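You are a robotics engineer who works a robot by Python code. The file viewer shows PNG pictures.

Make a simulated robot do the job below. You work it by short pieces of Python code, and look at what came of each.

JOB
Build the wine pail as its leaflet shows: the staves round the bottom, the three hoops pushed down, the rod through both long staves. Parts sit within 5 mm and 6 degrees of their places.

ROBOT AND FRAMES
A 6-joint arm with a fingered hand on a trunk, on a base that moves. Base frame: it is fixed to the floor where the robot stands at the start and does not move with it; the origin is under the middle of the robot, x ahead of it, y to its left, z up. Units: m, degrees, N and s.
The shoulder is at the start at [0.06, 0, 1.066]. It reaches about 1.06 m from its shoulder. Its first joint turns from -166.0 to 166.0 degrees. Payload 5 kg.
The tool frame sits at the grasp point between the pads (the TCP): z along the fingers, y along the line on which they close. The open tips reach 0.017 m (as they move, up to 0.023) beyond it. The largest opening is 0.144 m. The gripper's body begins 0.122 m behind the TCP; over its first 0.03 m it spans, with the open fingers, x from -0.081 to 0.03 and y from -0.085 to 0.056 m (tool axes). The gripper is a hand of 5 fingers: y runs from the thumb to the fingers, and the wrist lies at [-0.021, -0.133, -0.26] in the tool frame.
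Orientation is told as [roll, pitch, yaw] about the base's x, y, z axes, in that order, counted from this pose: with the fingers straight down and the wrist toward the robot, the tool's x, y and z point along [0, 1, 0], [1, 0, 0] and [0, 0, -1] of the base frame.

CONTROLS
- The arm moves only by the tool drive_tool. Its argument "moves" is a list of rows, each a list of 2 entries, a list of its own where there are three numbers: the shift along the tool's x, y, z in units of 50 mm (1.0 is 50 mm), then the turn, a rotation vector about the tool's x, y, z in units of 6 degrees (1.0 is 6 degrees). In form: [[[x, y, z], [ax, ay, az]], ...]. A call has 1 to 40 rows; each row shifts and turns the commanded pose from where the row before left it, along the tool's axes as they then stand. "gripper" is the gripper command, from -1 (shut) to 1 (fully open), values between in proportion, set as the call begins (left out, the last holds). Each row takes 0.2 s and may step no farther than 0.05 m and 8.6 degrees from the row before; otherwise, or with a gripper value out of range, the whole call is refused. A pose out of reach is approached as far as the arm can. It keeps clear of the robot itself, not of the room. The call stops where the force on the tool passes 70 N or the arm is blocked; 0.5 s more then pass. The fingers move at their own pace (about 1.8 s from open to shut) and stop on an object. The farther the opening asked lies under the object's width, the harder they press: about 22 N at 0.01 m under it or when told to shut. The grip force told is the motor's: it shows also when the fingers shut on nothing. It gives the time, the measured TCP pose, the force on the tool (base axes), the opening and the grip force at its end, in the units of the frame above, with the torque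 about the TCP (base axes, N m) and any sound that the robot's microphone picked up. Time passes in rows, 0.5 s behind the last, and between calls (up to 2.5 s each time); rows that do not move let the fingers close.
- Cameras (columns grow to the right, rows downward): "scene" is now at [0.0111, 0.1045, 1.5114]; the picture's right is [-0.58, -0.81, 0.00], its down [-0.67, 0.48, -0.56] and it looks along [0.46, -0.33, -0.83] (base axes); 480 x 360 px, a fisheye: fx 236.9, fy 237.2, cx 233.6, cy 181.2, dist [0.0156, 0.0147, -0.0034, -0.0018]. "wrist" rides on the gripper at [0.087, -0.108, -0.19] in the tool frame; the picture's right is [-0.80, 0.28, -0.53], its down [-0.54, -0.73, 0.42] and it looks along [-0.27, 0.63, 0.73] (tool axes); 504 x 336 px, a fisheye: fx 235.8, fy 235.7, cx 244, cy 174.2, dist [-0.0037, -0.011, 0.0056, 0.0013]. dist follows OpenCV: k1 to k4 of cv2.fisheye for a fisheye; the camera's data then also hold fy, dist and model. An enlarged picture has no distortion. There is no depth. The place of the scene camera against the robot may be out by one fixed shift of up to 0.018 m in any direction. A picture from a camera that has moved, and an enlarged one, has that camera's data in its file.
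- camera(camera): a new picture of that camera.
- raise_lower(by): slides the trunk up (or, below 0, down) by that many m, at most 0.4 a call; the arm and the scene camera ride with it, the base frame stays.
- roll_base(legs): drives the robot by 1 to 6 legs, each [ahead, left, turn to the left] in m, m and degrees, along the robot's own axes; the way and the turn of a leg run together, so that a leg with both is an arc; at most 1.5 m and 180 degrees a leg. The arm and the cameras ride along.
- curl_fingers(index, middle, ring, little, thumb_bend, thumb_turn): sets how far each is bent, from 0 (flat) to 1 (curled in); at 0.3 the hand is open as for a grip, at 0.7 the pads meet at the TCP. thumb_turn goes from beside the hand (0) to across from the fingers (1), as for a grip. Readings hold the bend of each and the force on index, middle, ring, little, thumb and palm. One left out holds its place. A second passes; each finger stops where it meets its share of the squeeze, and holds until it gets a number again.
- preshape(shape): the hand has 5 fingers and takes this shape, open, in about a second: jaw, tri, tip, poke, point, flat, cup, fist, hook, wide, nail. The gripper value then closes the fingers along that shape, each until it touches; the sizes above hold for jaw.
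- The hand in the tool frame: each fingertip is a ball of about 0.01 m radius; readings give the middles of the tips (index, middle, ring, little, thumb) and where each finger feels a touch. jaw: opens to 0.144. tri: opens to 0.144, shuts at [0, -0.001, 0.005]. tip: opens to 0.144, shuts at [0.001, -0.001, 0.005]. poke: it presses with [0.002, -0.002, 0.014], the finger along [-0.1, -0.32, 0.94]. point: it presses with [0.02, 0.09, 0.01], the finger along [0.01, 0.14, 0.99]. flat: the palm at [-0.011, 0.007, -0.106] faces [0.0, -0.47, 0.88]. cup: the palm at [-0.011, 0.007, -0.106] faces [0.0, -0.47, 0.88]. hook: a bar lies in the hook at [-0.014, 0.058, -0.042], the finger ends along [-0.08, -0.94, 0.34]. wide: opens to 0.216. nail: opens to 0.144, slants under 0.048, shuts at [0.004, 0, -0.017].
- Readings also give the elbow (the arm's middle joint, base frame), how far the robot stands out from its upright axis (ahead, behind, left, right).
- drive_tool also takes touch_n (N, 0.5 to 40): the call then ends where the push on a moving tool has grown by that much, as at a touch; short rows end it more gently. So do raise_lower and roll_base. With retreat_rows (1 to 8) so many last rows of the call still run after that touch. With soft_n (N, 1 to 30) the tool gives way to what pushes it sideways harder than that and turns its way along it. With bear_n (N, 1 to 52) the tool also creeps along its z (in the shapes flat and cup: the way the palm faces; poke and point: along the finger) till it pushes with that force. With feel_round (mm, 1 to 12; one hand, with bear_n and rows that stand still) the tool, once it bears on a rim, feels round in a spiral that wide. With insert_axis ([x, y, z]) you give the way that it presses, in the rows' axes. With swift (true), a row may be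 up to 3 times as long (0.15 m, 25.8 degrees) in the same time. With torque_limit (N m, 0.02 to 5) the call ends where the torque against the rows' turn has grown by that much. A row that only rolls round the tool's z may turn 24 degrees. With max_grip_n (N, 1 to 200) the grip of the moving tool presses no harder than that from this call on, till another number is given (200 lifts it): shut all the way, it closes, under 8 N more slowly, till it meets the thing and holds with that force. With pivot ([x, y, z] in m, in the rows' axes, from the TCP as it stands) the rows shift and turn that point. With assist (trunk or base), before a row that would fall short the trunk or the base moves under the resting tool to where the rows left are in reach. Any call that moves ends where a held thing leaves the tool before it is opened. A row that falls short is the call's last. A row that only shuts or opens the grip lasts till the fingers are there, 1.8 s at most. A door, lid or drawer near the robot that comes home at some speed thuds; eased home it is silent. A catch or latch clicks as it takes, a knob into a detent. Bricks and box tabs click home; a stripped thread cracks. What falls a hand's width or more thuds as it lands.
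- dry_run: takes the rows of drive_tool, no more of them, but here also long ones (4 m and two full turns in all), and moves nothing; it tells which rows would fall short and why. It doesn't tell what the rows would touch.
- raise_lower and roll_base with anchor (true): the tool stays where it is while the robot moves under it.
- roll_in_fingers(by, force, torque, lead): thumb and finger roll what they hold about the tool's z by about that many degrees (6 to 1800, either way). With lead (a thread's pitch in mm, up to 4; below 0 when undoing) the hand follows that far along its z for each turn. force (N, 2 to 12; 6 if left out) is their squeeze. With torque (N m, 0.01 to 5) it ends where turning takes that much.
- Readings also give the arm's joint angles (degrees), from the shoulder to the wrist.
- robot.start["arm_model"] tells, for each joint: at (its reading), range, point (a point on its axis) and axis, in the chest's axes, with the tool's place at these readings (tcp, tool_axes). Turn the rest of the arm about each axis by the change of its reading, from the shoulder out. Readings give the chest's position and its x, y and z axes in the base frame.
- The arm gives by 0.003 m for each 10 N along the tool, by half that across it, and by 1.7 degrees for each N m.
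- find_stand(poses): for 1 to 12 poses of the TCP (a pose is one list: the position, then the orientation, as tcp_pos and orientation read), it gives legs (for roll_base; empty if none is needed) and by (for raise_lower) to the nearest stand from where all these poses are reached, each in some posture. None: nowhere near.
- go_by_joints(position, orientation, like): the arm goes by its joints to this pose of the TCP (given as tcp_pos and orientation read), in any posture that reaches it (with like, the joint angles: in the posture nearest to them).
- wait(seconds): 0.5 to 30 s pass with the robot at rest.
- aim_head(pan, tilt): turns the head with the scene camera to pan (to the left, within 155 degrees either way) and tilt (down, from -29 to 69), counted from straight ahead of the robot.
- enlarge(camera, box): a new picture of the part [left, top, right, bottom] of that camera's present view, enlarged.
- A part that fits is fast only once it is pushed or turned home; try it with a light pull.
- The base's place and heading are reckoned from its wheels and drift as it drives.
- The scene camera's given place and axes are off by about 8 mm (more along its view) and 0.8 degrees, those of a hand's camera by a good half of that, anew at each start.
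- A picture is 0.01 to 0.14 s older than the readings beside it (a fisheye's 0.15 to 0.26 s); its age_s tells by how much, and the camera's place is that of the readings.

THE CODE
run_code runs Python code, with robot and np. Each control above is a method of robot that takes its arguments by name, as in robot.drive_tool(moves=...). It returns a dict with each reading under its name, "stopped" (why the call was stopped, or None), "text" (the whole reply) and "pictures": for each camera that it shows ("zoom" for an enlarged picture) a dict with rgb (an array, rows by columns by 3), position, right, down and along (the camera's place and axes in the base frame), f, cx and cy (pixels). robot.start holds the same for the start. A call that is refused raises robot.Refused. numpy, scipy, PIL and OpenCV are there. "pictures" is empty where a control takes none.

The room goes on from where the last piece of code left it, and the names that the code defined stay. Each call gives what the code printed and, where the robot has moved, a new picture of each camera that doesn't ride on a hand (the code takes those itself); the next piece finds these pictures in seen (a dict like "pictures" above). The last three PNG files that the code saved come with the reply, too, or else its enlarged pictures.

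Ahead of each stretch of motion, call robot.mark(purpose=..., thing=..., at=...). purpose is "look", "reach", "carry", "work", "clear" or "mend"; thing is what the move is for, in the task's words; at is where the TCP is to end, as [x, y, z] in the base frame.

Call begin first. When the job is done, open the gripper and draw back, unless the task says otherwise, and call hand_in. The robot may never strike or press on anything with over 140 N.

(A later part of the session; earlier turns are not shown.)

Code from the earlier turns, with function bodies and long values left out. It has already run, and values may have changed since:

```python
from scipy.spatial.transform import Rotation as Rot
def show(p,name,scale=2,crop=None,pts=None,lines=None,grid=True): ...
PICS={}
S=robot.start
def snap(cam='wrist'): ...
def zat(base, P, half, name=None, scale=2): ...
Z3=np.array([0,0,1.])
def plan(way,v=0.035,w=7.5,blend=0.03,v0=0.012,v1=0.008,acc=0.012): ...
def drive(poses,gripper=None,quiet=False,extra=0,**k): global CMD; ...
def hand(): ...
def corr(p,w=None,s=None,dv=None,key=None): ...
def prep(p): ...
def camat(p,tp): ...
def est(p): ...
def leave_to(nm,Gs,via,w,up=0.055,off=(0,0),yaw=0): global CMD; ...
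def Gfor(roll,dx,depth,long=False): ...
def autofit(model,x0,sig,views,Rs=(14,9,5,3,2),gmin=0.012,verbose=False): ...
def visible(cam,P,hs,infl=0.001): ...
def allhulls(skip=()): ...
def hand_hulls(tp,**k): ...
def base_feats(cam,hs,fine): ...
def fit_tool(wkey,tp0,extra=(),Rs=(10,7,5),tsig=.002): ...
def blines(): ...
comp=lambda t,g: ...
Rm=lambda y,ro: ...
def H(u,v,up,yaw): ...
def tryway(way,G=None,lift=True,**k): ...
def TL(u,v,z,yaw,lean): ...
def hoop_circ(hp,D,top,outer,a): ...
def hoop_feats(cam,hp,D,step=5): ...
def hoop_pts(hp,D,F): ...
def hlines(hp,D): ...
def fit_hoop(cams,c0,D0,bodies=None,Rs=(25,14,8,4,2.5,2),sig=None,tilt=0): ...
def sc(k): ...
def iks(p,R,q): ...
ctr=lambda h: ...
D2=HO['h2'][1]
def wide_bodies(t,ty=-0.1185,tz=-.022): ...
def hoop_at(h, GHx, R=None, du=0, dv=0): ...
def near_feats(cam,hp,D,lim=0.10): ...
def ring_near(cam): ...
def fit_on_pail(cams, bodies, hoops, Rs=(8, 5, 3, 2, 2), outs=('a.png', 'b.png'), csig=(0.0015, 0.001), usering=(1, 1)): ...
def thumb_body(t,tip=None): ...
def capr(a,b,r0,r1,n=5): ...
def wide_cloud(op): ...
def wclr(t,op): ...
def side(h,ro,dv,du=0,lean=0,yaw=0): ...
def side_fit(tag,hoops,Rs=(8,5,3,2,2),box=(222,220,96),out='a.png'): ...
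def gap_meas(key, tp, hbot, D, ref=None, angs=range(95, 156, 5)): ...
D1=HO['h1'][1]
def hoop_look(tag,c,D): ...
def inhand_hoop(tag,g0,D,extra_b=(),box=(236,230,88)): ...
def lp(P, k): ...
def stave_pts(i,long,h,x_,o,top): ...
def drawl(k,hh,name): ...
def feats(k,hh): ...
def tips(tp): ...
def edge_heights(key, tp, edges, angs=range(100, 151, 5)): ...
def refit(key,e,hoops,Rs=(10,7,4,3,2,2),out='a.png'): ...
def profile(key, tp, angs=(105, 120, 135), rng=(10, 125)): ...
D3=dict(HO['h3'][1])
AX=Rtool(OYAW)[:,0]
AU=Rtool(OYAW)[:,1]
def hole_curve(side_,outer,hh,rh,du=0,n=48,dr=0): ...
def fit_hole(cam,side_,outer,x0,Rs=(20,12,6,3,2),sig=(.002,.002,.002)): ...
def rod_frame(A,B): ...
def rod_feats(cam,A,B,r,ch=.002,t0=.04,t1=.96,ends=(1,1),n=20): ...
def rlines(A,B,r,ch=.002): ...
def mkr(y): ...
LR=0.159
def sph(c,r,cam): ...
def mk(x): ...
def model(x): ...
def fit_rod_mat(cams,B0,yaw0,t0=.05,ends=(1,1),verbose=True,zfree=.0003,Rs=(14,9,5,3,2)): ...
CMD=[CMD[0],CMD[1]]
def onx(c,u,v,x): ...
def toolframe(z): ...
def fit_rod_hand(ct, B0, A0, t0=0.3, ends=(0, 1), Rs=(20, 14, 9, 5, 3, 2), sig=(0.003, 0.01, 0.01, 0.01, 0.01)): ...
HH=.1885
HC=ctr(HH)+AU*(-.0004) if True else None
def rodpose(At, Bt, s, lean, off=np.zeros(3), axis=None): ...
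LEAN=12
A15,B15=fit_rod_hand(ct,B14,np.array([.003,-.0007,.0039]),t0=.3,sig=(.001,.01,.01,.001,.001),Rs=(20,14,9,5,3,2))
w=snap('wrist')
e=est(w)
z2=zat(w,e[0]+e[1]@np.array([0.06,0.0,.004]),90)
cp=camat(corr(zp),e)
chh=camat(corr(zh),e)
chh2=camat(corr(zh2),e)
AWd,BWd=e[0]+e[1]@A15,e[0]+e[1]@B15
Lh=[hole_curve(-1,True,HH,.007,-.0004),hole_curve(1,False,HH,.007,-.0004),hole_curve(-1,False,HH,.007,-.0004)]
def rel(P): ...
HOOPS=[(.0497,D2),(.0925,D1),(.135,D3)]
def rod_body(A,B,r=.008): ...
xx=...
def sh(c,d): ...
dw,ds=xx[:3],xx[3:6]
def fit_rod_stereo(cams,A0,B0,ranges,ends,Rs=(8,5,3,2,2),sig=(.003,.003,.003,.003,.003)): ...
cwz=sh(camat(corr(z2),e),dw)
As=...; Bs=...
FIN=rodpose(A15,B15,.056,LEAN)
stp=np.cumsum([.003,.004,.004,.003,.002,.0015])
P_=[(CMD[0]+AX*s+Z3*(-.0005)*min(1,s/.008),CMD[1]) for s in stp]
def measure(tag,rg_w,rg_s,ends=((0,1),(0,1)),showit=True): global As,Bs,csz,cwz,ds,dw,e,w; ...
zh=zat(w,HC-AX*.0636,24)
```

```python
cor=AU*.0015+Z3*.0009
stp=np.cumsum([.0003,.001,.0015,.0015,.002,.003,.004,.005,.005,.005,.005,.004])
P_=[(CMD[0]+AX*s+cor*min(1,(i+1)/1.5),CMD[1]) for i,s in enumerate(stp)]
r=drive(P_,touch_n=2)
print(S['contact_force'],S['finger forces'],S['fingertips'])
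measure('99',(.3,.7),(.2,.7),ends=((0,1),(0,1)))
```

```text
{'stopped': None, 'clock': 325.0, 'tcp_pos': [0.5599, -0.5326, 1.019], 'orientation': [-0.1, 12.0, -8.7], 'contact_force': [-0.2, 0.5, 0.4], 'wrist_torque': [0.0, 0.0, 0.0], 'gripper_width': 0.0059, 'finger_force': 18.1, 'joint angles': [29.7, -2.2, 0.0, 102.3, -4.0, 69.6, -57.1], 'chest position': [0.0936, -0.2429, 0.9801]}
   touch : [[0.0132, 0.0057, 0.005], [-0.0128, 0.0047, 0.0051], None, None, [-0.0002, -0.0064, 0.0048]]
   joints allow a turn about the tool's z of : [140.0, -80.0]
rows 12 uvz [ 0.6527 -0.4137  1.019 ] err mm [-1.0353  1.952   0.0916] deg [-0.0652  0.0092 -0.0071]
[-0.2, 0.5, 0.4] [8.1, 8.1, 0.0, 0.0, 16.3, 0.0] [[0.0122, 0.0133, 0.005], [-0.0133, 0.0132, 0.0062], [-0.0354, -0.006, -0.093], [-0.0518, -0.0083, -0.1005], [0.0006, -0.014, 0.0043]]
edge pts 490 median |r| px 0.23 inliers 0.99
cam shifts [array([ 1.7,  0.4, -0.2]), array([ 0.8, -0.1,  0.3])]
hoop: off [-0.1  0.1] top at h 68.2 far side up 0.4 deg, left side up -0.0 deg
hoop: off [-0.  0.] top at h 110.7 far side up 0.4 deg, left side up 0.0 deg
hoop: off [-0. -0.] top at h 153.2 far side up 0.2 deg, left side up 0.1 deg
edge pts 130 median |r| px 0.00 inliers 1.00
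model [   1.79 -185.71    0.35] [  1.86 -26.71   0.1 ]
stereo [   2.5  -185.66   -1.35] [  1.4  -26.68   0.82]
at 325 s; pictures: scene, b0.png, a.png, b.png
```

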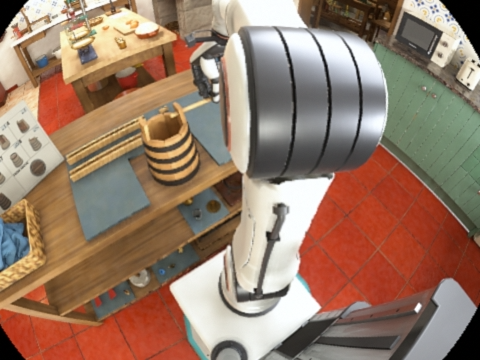

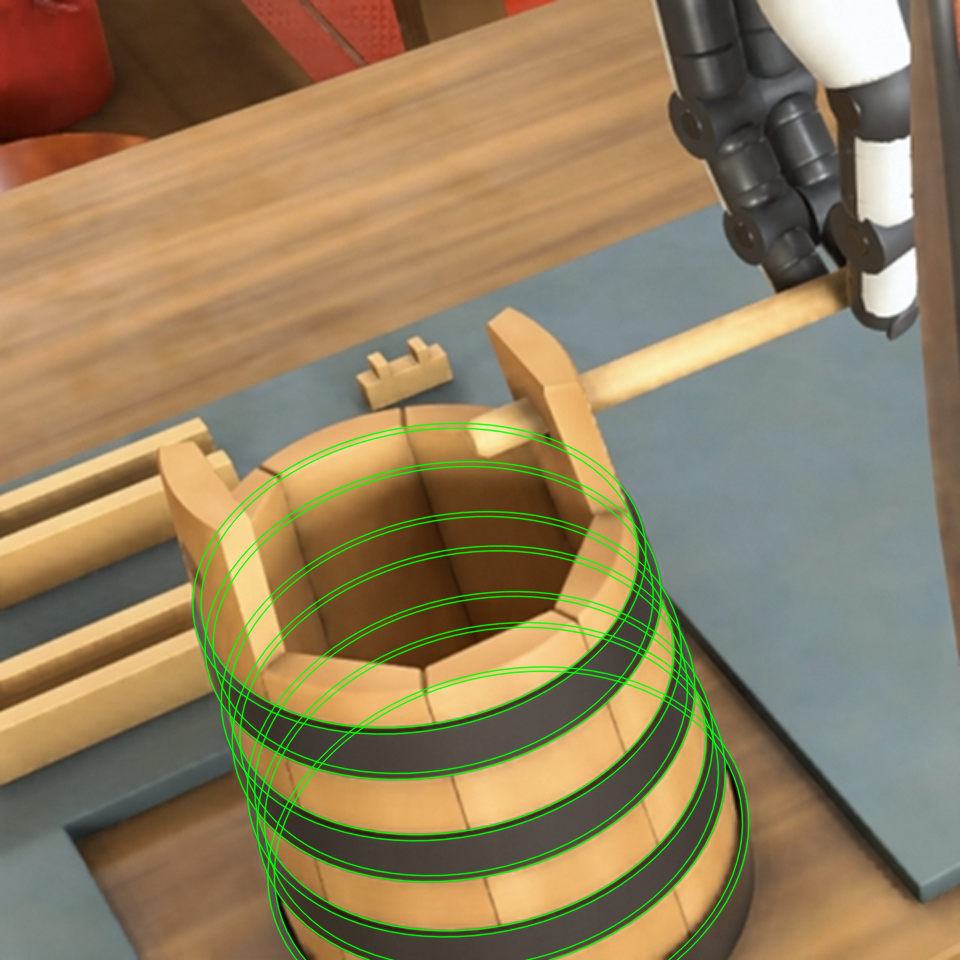

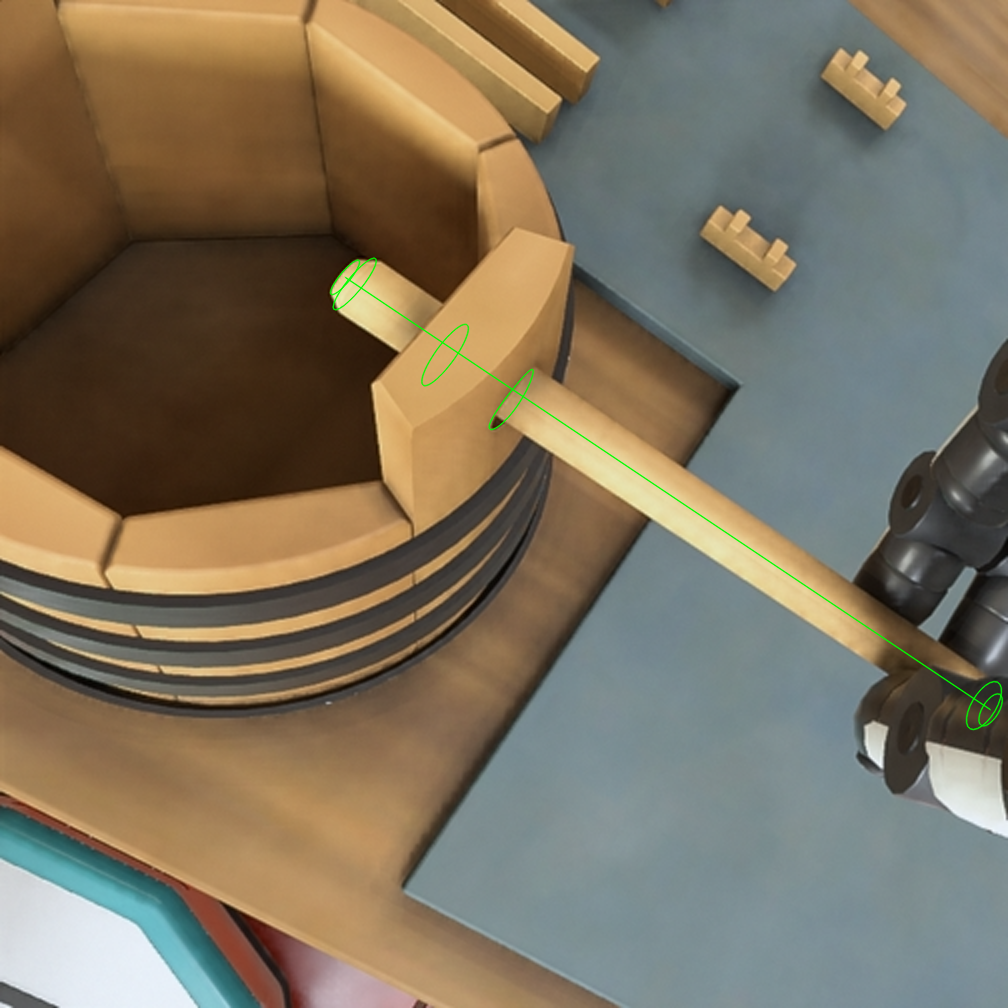

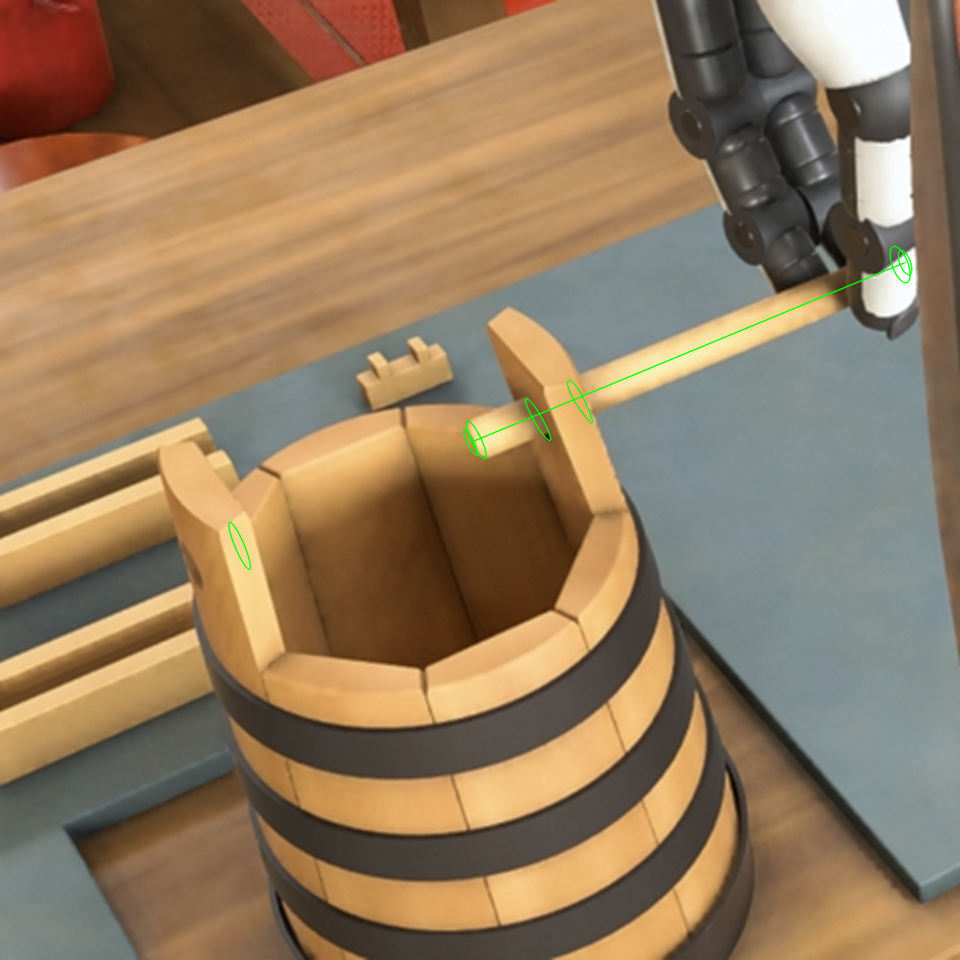

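```python
cor=AU*(-.0011)+Z3*.0006
Rp=Rot.from_rotvec(AU*np.radians(-.45)).as_matrix()
print((Rp@AX)[2])
stp=np.cumsum([.003]+[.005]*12+[.004,.003])
P_=[]
for i,s in enumerate(stp):
    f=min(1,(i+1)/4);P_.append((CMD[0]+AX*s+cor*f,Rot.from_rotvec(AU*np.radians(-.45)*f).as_matrix()@CMD[1]))
r=drive(P_,touch_n=2.2)
print(S['contact_force'],S['finger forces'],S['fingertips'])
measure('100',(.55,.96),(.5,.9),ends=((0,1),(0,0)))
zh=zat(w,HC+AX*.0488,26);show(sh(camat(corr(zh),e),dw),'c.png',2)
```

```text
-0.007853900888711334
{'stopped': None, 'clock': 329.0, 'tcp_pos': [0.5721, -0.4654, 1.0199], 'orientation': [-0.5, 12.3, -8.7], 'contact_force': [-1.3, -0.7, -0.7], 'wrist_torque': [0.01, 0.0, 0.0], 'gripper_width': 0.0058, 'finger_force': 18.2, 'joint angles': [21.1, -7.0, 0.0, 106.9, -7.4, 67.6, -46.6], 'chest position': [0.0936, -0.2428, 0.9801]}
   touch : [[0.0135, 0.0062, 0.0052], [-0.013, 0.0047, 0.0048], None, None, [0.0006, -0.006, 0.0051]]
   joints allow a turn about the tool's z of : [140.0, -90.0]
rows 15 uvz [ 0.6516 -0.3454  1.0199] err mm [-1.6531  0.3267  0.3916] deg [0.0347 0.2758 0.0762]
[-1.3, -0.7, -0.7] [8.2, 8.2, 0.0, 0.0, 16.3, 0.0] [[0.0122, 0.0133, 0.005], [-0.0133, 0.0132, 0.0062], [-0.0354, -0.006, -0.093], [-0.0518, -0.0083, -0.1005], [0.0006, -0.014, 0.0043]]
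edge pts 325 median |r| px 0.23 inliers 0.99
cam shifts [array([ 1.1,  0.3, -0.1]), array([0.7, 0. , 0.3])]
hoop: off [-0.   0.1] top at h 67.8 far side up 0.3 deg, left side up -0.1 deg
hoop: off [0. 0.] top at h 110.6 far side up 0.4 deg, left side up -0.1 deg
hoop: off [-0.1 -0. ] top at h 153.2 far side up 0.2 deg, left side up -0.1 deg
edge pts 127 median |r| px 0.25 inliers 1.00
model [   0.03 -117.74    1.84] [ 0.   41.25  0.56]
stereo [   0.38 -117.72    0.59] [-0.17 41.28  0.52]
at 329 s; pictures: scene, a.png, b.png, c.png
```

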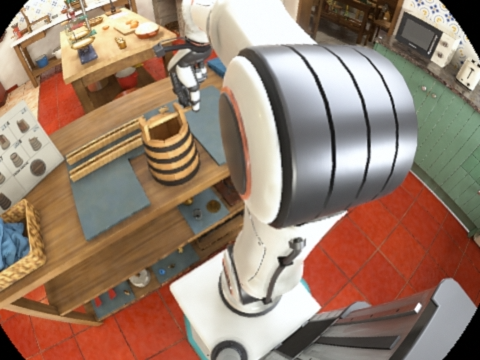

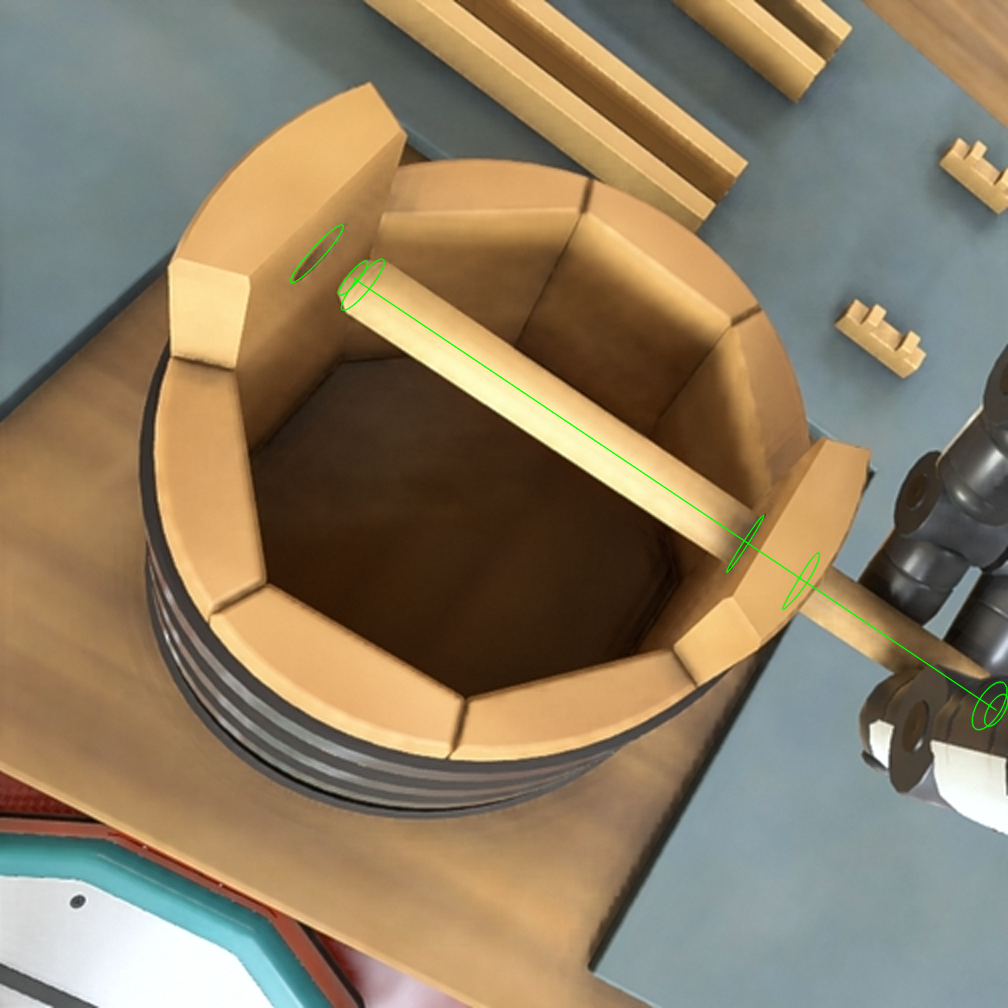

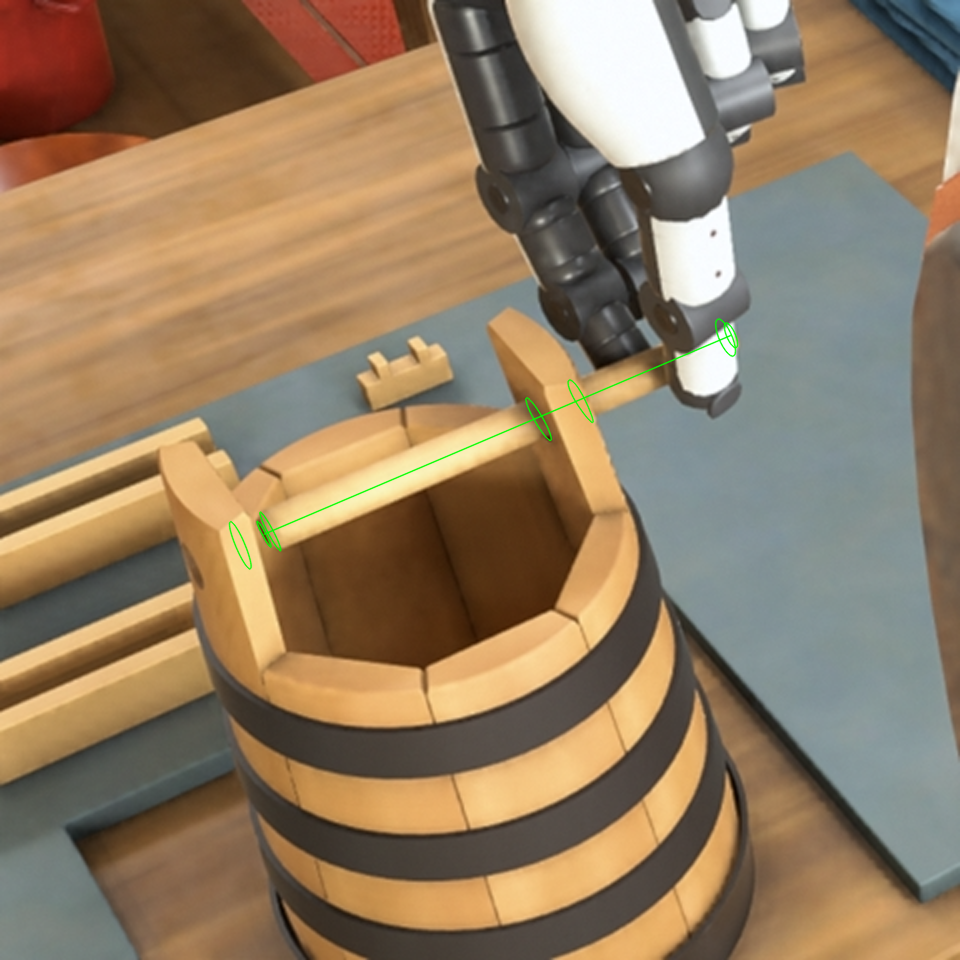

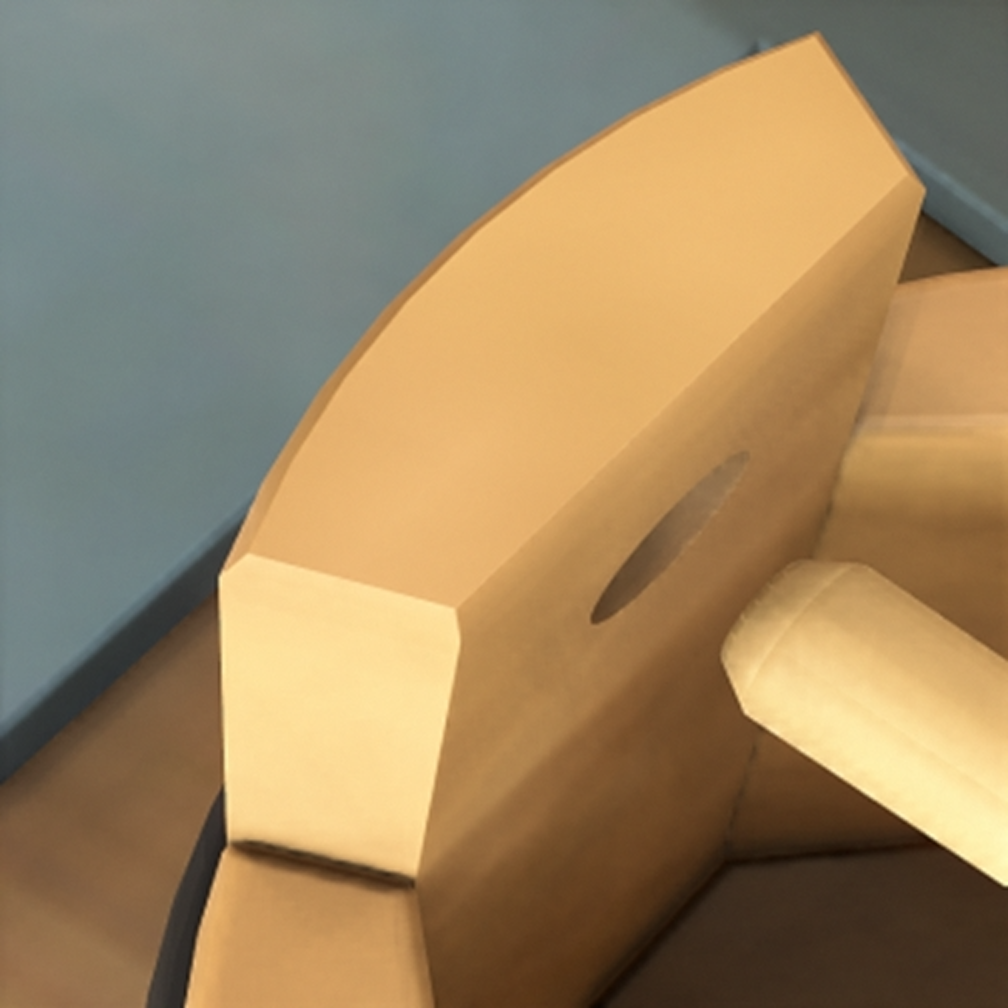

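```python
cor=AU*(.0004)+Z3*(-.0005)
stp=np.cumsum([.002,.0025,.002,.0015,.0015,.0015,.0012,.0008])
P_=[(CMD[0]+AX*s+cor*min(1,(i+1)/2),CMD[1]) for i,s in enumerate(stp)]
r=drive(P_,touch_n=2.2)
print(S['contact_force'],S['finger forces'],S['fingertips'])
measure('101',(.5,.9),(.45,.8),ends=((0,0),(0,0)))
zh=zat(w,HC+AX*.0488,26);show(sh(camat(corr(zh),e),dw),'c.png',2)
```

```text
{'stopped': None, 'clock': 331.0, 'tcp_pos': [0.5741, -0.4525, 1.0207], 'orientation': [-0.5, 12.3, -8.7], 'contact_force': [-0.1, 0.2, 0.6], 'wrist_torque': [-0.04, -0.02, 0.04], 'gripper_width': 0.0058, 'finger_force': 17.7, 'joint angles': [19.3, -7.8, 0.0, 107.8, -8.0, 67.0, -44.4], 'chest position': [0.0936, -0.2427, 0.9801]}
   touch : [[0.0125, 0.0063, 0.005], [-0.0134, 0.0054, 0.0047], None, None, [0.0003, -0.006, 0.0055]]
   joints allow a turn about the tool's z of : [140.0, -90.0]
rows 8 uvz [ 0.6511 -0.3324  1.0207] err mm [-2.6258  0.5649  1.6916] deg [0.0347 0.2758 0.0762]
[-0.1, 0.2, 0.6] [8.4, 8.2, 0.0, 0.0, 16.3, 0.0] [[0.0122, 0.0133, 0.005], [-0.0133, 0.0132, 0.0062], [-0.0354, -0.006, -0.093], [-0.0518, -0.0083, -0.1005], [0.0006, -0.014, 0.0043]]
edge pts 318 median |r| px 0.24 inliers 1.00
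cam shifts [array([-0.2,  0. ,  0. ]), array([ 0.7, -0. ,  0.2])]
hoop: off [-0.   0.1] top at h 67.8 far side up 0.3 deg, left side up -0.1 deg
hoop: off [0. 0.] top at h 110.6 far side up 0.4 deg, left side up -0.1 deg
hoop: off [-0.  0.] top at h 153.2 far side up 0.3 deg, left side up -0.0 deg
edge pts 120 median |r| px 0.04 inliers 1.00
model [  -1.64 -104.69    1.48] [-1.65 54.31  0.17]
stereo [  -1.48 -104.7     1.09] [-2.08 54.3   1.58]
at 331 s; pictures: scene, a.png, b.png, c.png
```

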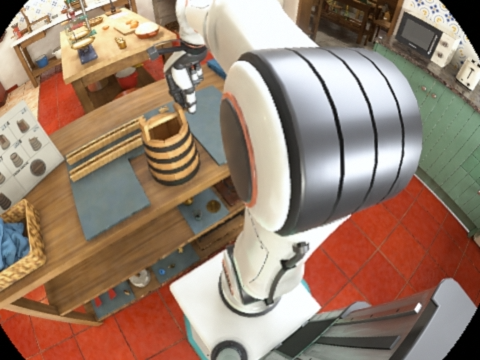

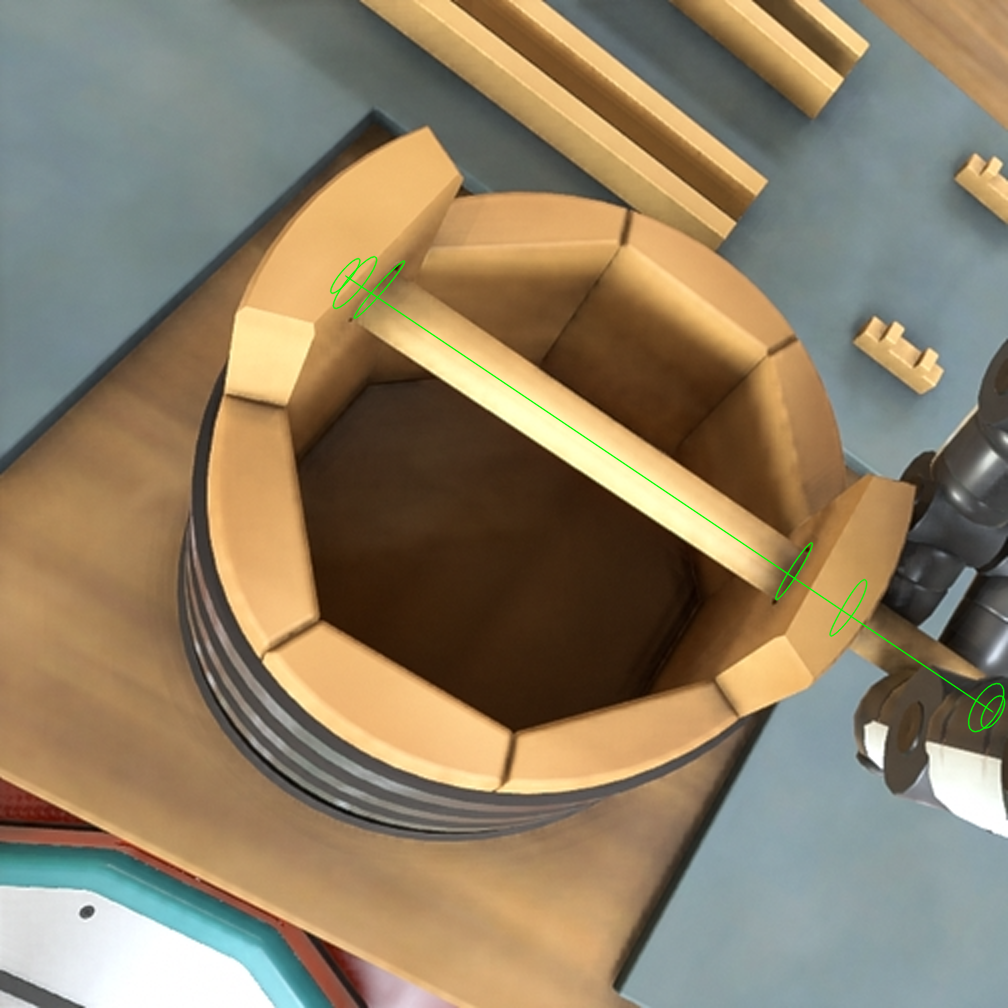

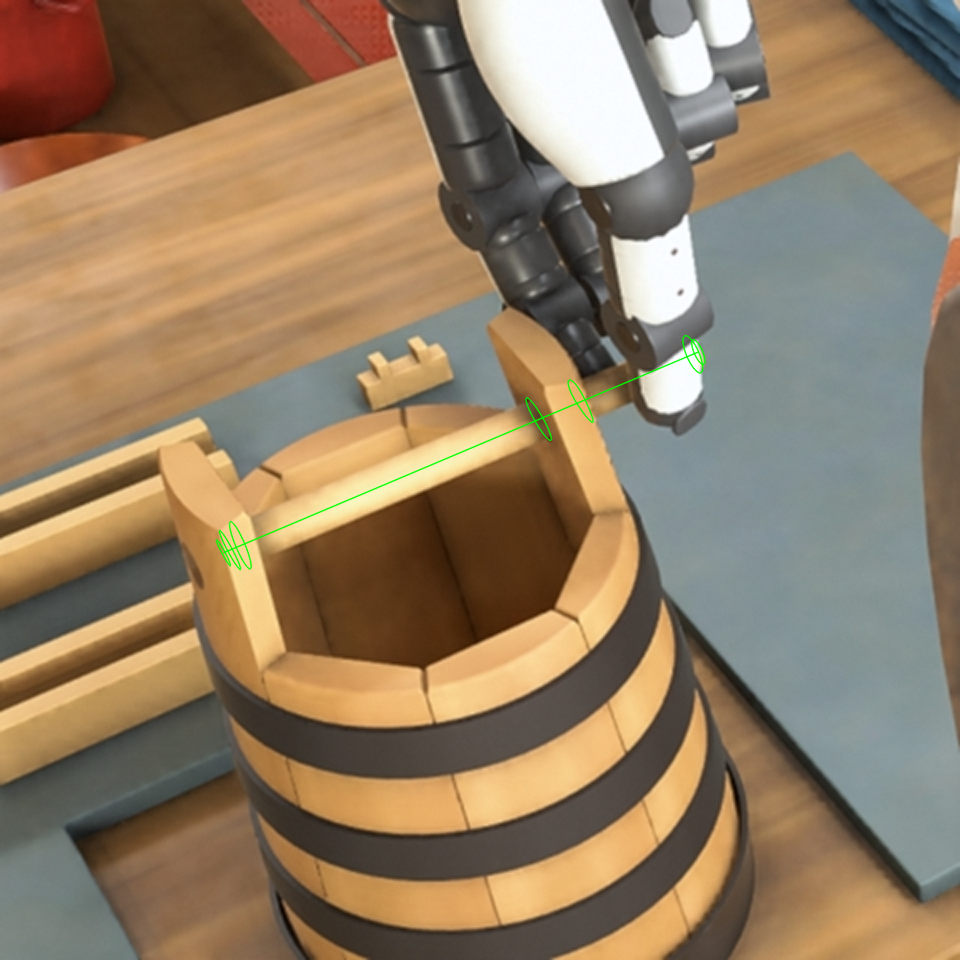

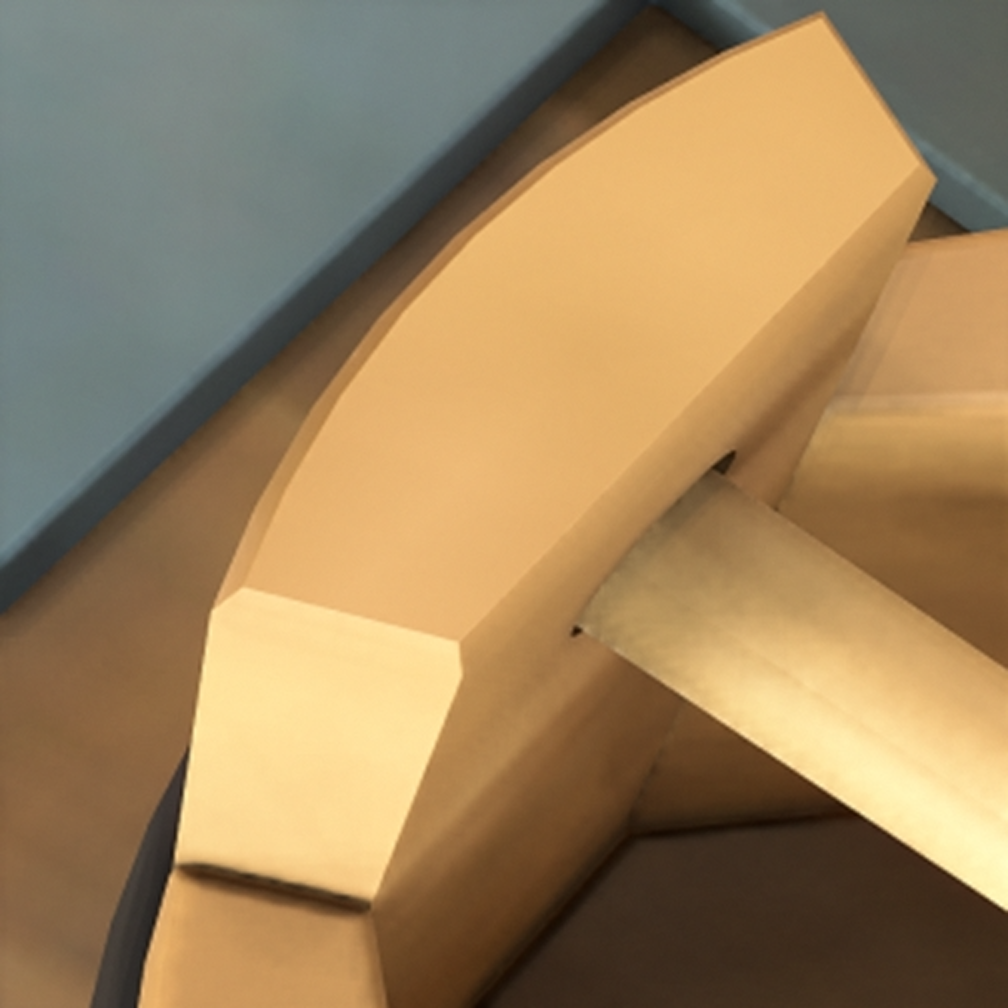

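```python
act=e[0]+dw
IDX=np.array([.012,.0222,.0055])
Rn=CMD[1]
ptarget=HC+AX*(-.1047-.0095-.004)+AU*0.0+Z3*(-.0015)-e[1]@IDX
delta=ptarget-act
print('delta',delta@AU,delta@AX,delta[2])
wp1=CMD[0]+AX*(delta@AX)
wp2=CMD[0]+delta+ (act-CMD[0])*0.4*np.array([1,1,1])   # part of the present tracking offset will not last
robot.mark(purpose='reach',thing='rod',at=[round(float(x),4) for x in ptarget])
P_=[tuple(CMD)]*2+plan([tuple(CMD),(wp1,Rn),(wp2,Rn)],v=.012,v0=.004,v1=.003,acc=.004,blend=.008)
r=drive(P_,gripper=-0.66)
hand();print(S.get('touch'),S['contact_force'])
w=snap('wrist');e=est(w);s_=snap('scene')
PICS['s102']=zat(s_,HC-AX*.03+[0,0,-.04],48)
zp=zat(w,ctr(.15)-AX*.03,95);cp=camat(corr(zp),e)
Aw,Bw=HC+AX*-.1047+Z3*-.001,HC+AX*.0543+Z3*-.001
cs,hs,xx=fit_on_pail([cp,sc('s102')],[[rod_body(Aw,Bw)],[rod_body(Aw,Bw)]],HOOPS,outs=('a0.png','b0.png'),csig=(.002,.001))
dw,ds=xx[:3],xx[3:6]
z2=zat(w,HC-AX*.07,60);cwz=sh(camat(corr(z2),e),dw);csz=sh(sc('s102'),ds)
ip=e[0]+dw+e[1]@np.array(S['fingertips'][0]);print('index',rel(ip))
show(cwz,'a.png',2,lines=rlines(Aw,Bw,.006)+[sph(ip,.009,cwz)]);show(csz,'b.png',2,lines=rlines(Aw,Bw,.006)+[sph(ip,.009,csz)])
```

```text
delta -0.019862205409023812 -0.04523758048563852 0.003724168708187925
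{'stopped': None, 'clock': 334.2, 'tcp_pos': [0.5455, -0.4925, 1.0237], 'orientation': [-0.4, 12.2, -8.8], 'contact_force': [0.2, 0.4, -0.1], 'wrist_torque': [0.0, -0.03, 0.01], 'gripper_width': 0.0236, 'finger_force': 0.1, 'joint angles': [26.5, -8.1, 0.0, 107.6, -5.7, 69.3, -53.2], 'chest position': [0.0935, -0.2428, 0.9801]}
   joints allow a turn about the tool's z of : [140.0, -90.0]
rows 10 uvz [ 0.6308 -0.3772  1.0237] err mm [-1.8387  0.7116  0.639 ] deg [ 0.1163  0.162  -0.0448]
{'shape': 'tri', 'bend': [0.63, 0.63, 0.95, 0.96, 0.64, 1.0], 'finger forces': [0.0, 0.0, 0.1, 0.0, 0.1, 0.1], 'fingertips': [[0.0118, 0.0221, 0.0054], [-0.0131, 0.0215, 0.0051], [-0.0347, -0.0101, -0.0782], [-0.0514, -0.0122, -0.0877], [0.0001, -0.0245, 0.0053]], 'gripper_width': 0.0236, 'finger_force': 0.1}
None [0.2, 0.4, -0.1]
edge pts 468 median |r| px 0.26 inliers 0.97
cam shifts [array([-0.5, -0.8, -1.2]), array([0.7, 0.2, 0.5])]
hoop: off [1.  0.3] top at h 66.3 far side up 0.0 deg, left side up 0.4 deg
hoop: off [-1.1 -0. ] top at h 113.3 far side up 1.2 deg, left side up -0.6 deg
hoop: off [ 0.  -0.2] top at h 152.3 far side up -0.7 deg, left side up -0.1 deg
index [  -1.54 -119.34   -2.79]
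at 334 s; pictures: scene, b0.png, a.png, b.png
```

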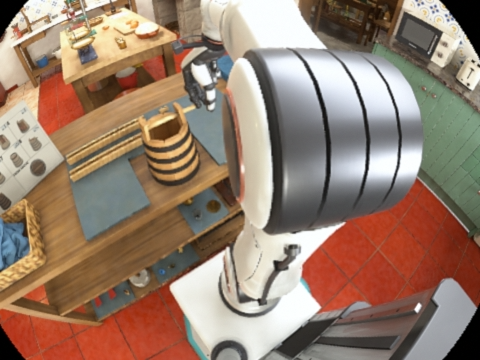

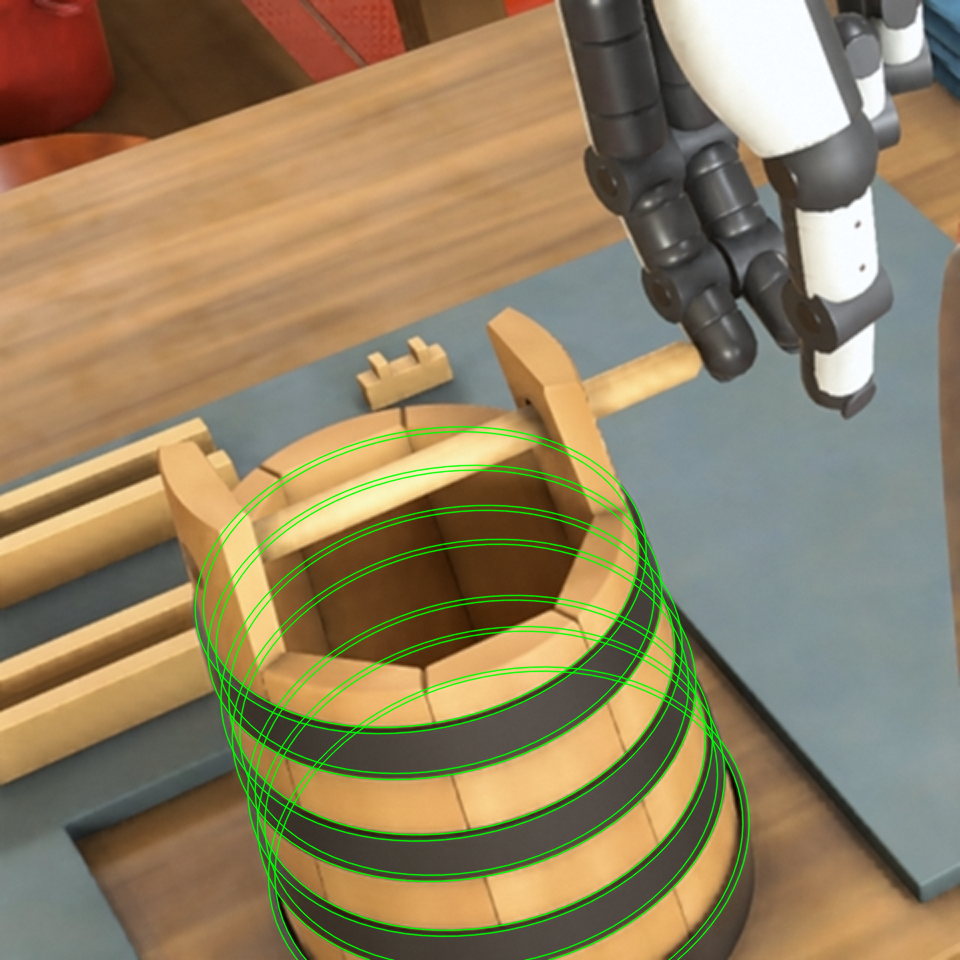

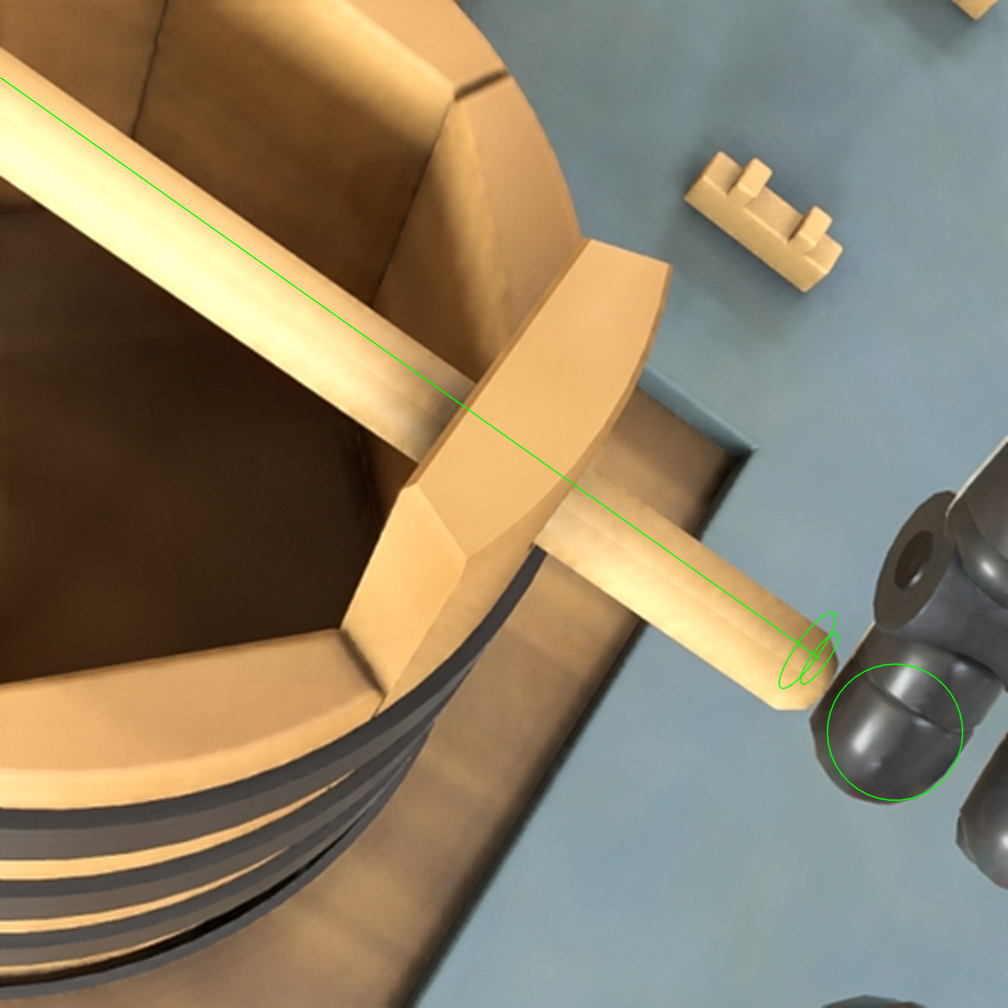

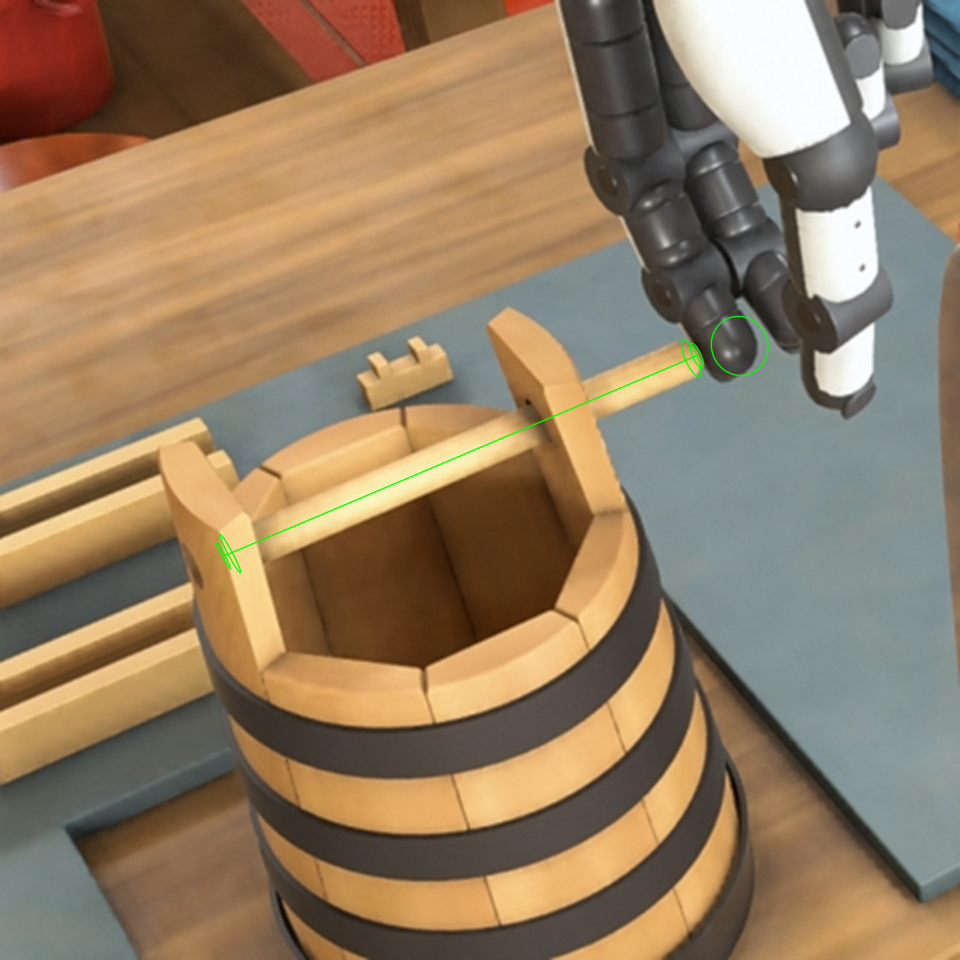

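```python
tgt=CMD[0]+AX*.0262
robot.mark(purpose='work',thing='rod',at=[round(float(x),4) for x in tgt])
stp=np.cumsum([.002,.0025,.003,.004,.004,.004,.003,.0022,.0015])
r=drive([(CMD[0]+AX*s,CMD[1]) for s in stp],touch_n=2.5)
hand();print(S.get('touch'),S['contact_force'])
w=snap('wrist');e=est(w);s_=snap('scene')
PICS['s103']=zat(s_,HC+[0,0,-.03],44)
z2=zat(w,HC,95);cwz=camat(corr(z2),e);csz=sh(sc('s103'),np.array(ds))
Aw,Bw=HC+AX*-.0795+Z3*-.001,HC+AX*.0795+Z3*-.001
show(cwz,'a.png',2);show(csz,'b.png',2,lines=rlines(Aw,Bw,.006))
```

```text
{'stopped': None, 'clock': 336.5, 'tcp_pos': [0.5506, -0.4657, 1.0227], 'orientation': [-0.5, 12.3, -8.8], 'contact_force': [-0.2, -0.6, 0.5], 'wrist_torque': [0.0, -0.04, 0.01], 'gripper_width': 0.0236, 'finger_force': 0.0, 'joint angles': [22.8, -9.8, 0.0, 109.3, -7.1, 68.6, -48.8], 'chest position': [0.0935, -0.2427, 0.9801]}
   joints allow a turn about the tool's z of : [140.0, -90.0]
rows 9 uvz [ 0.6306 -0.3499  1.0227] err mm [-1.9397  1.8331 -0.361 ] deg [ 0.0349  0.2757 -0.0238]
{'shape': 'tri', 'bend': [0.63, 0.63, 0.95, 0.96, 0.64, 1.0], 'finger forces': [0.1, 0.0, 0.0, 0.1, 0.1, 0.0], 'fingertips': [[0.0118, 0.0221, 0.0054], [-0.0131, 0.0215, 0.0051], [-0.0347, -0.0101, -0.0782], [-0.0514, -0.0122, -0.0877], [0.0001, -0.0245, 0.0053]], 'gripper_width': 0.0236, 'finger_force': 0.0}
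None [-0.2, -0.6, 0.5]
at 337 s; pictures: scene, a.png, b.png
```

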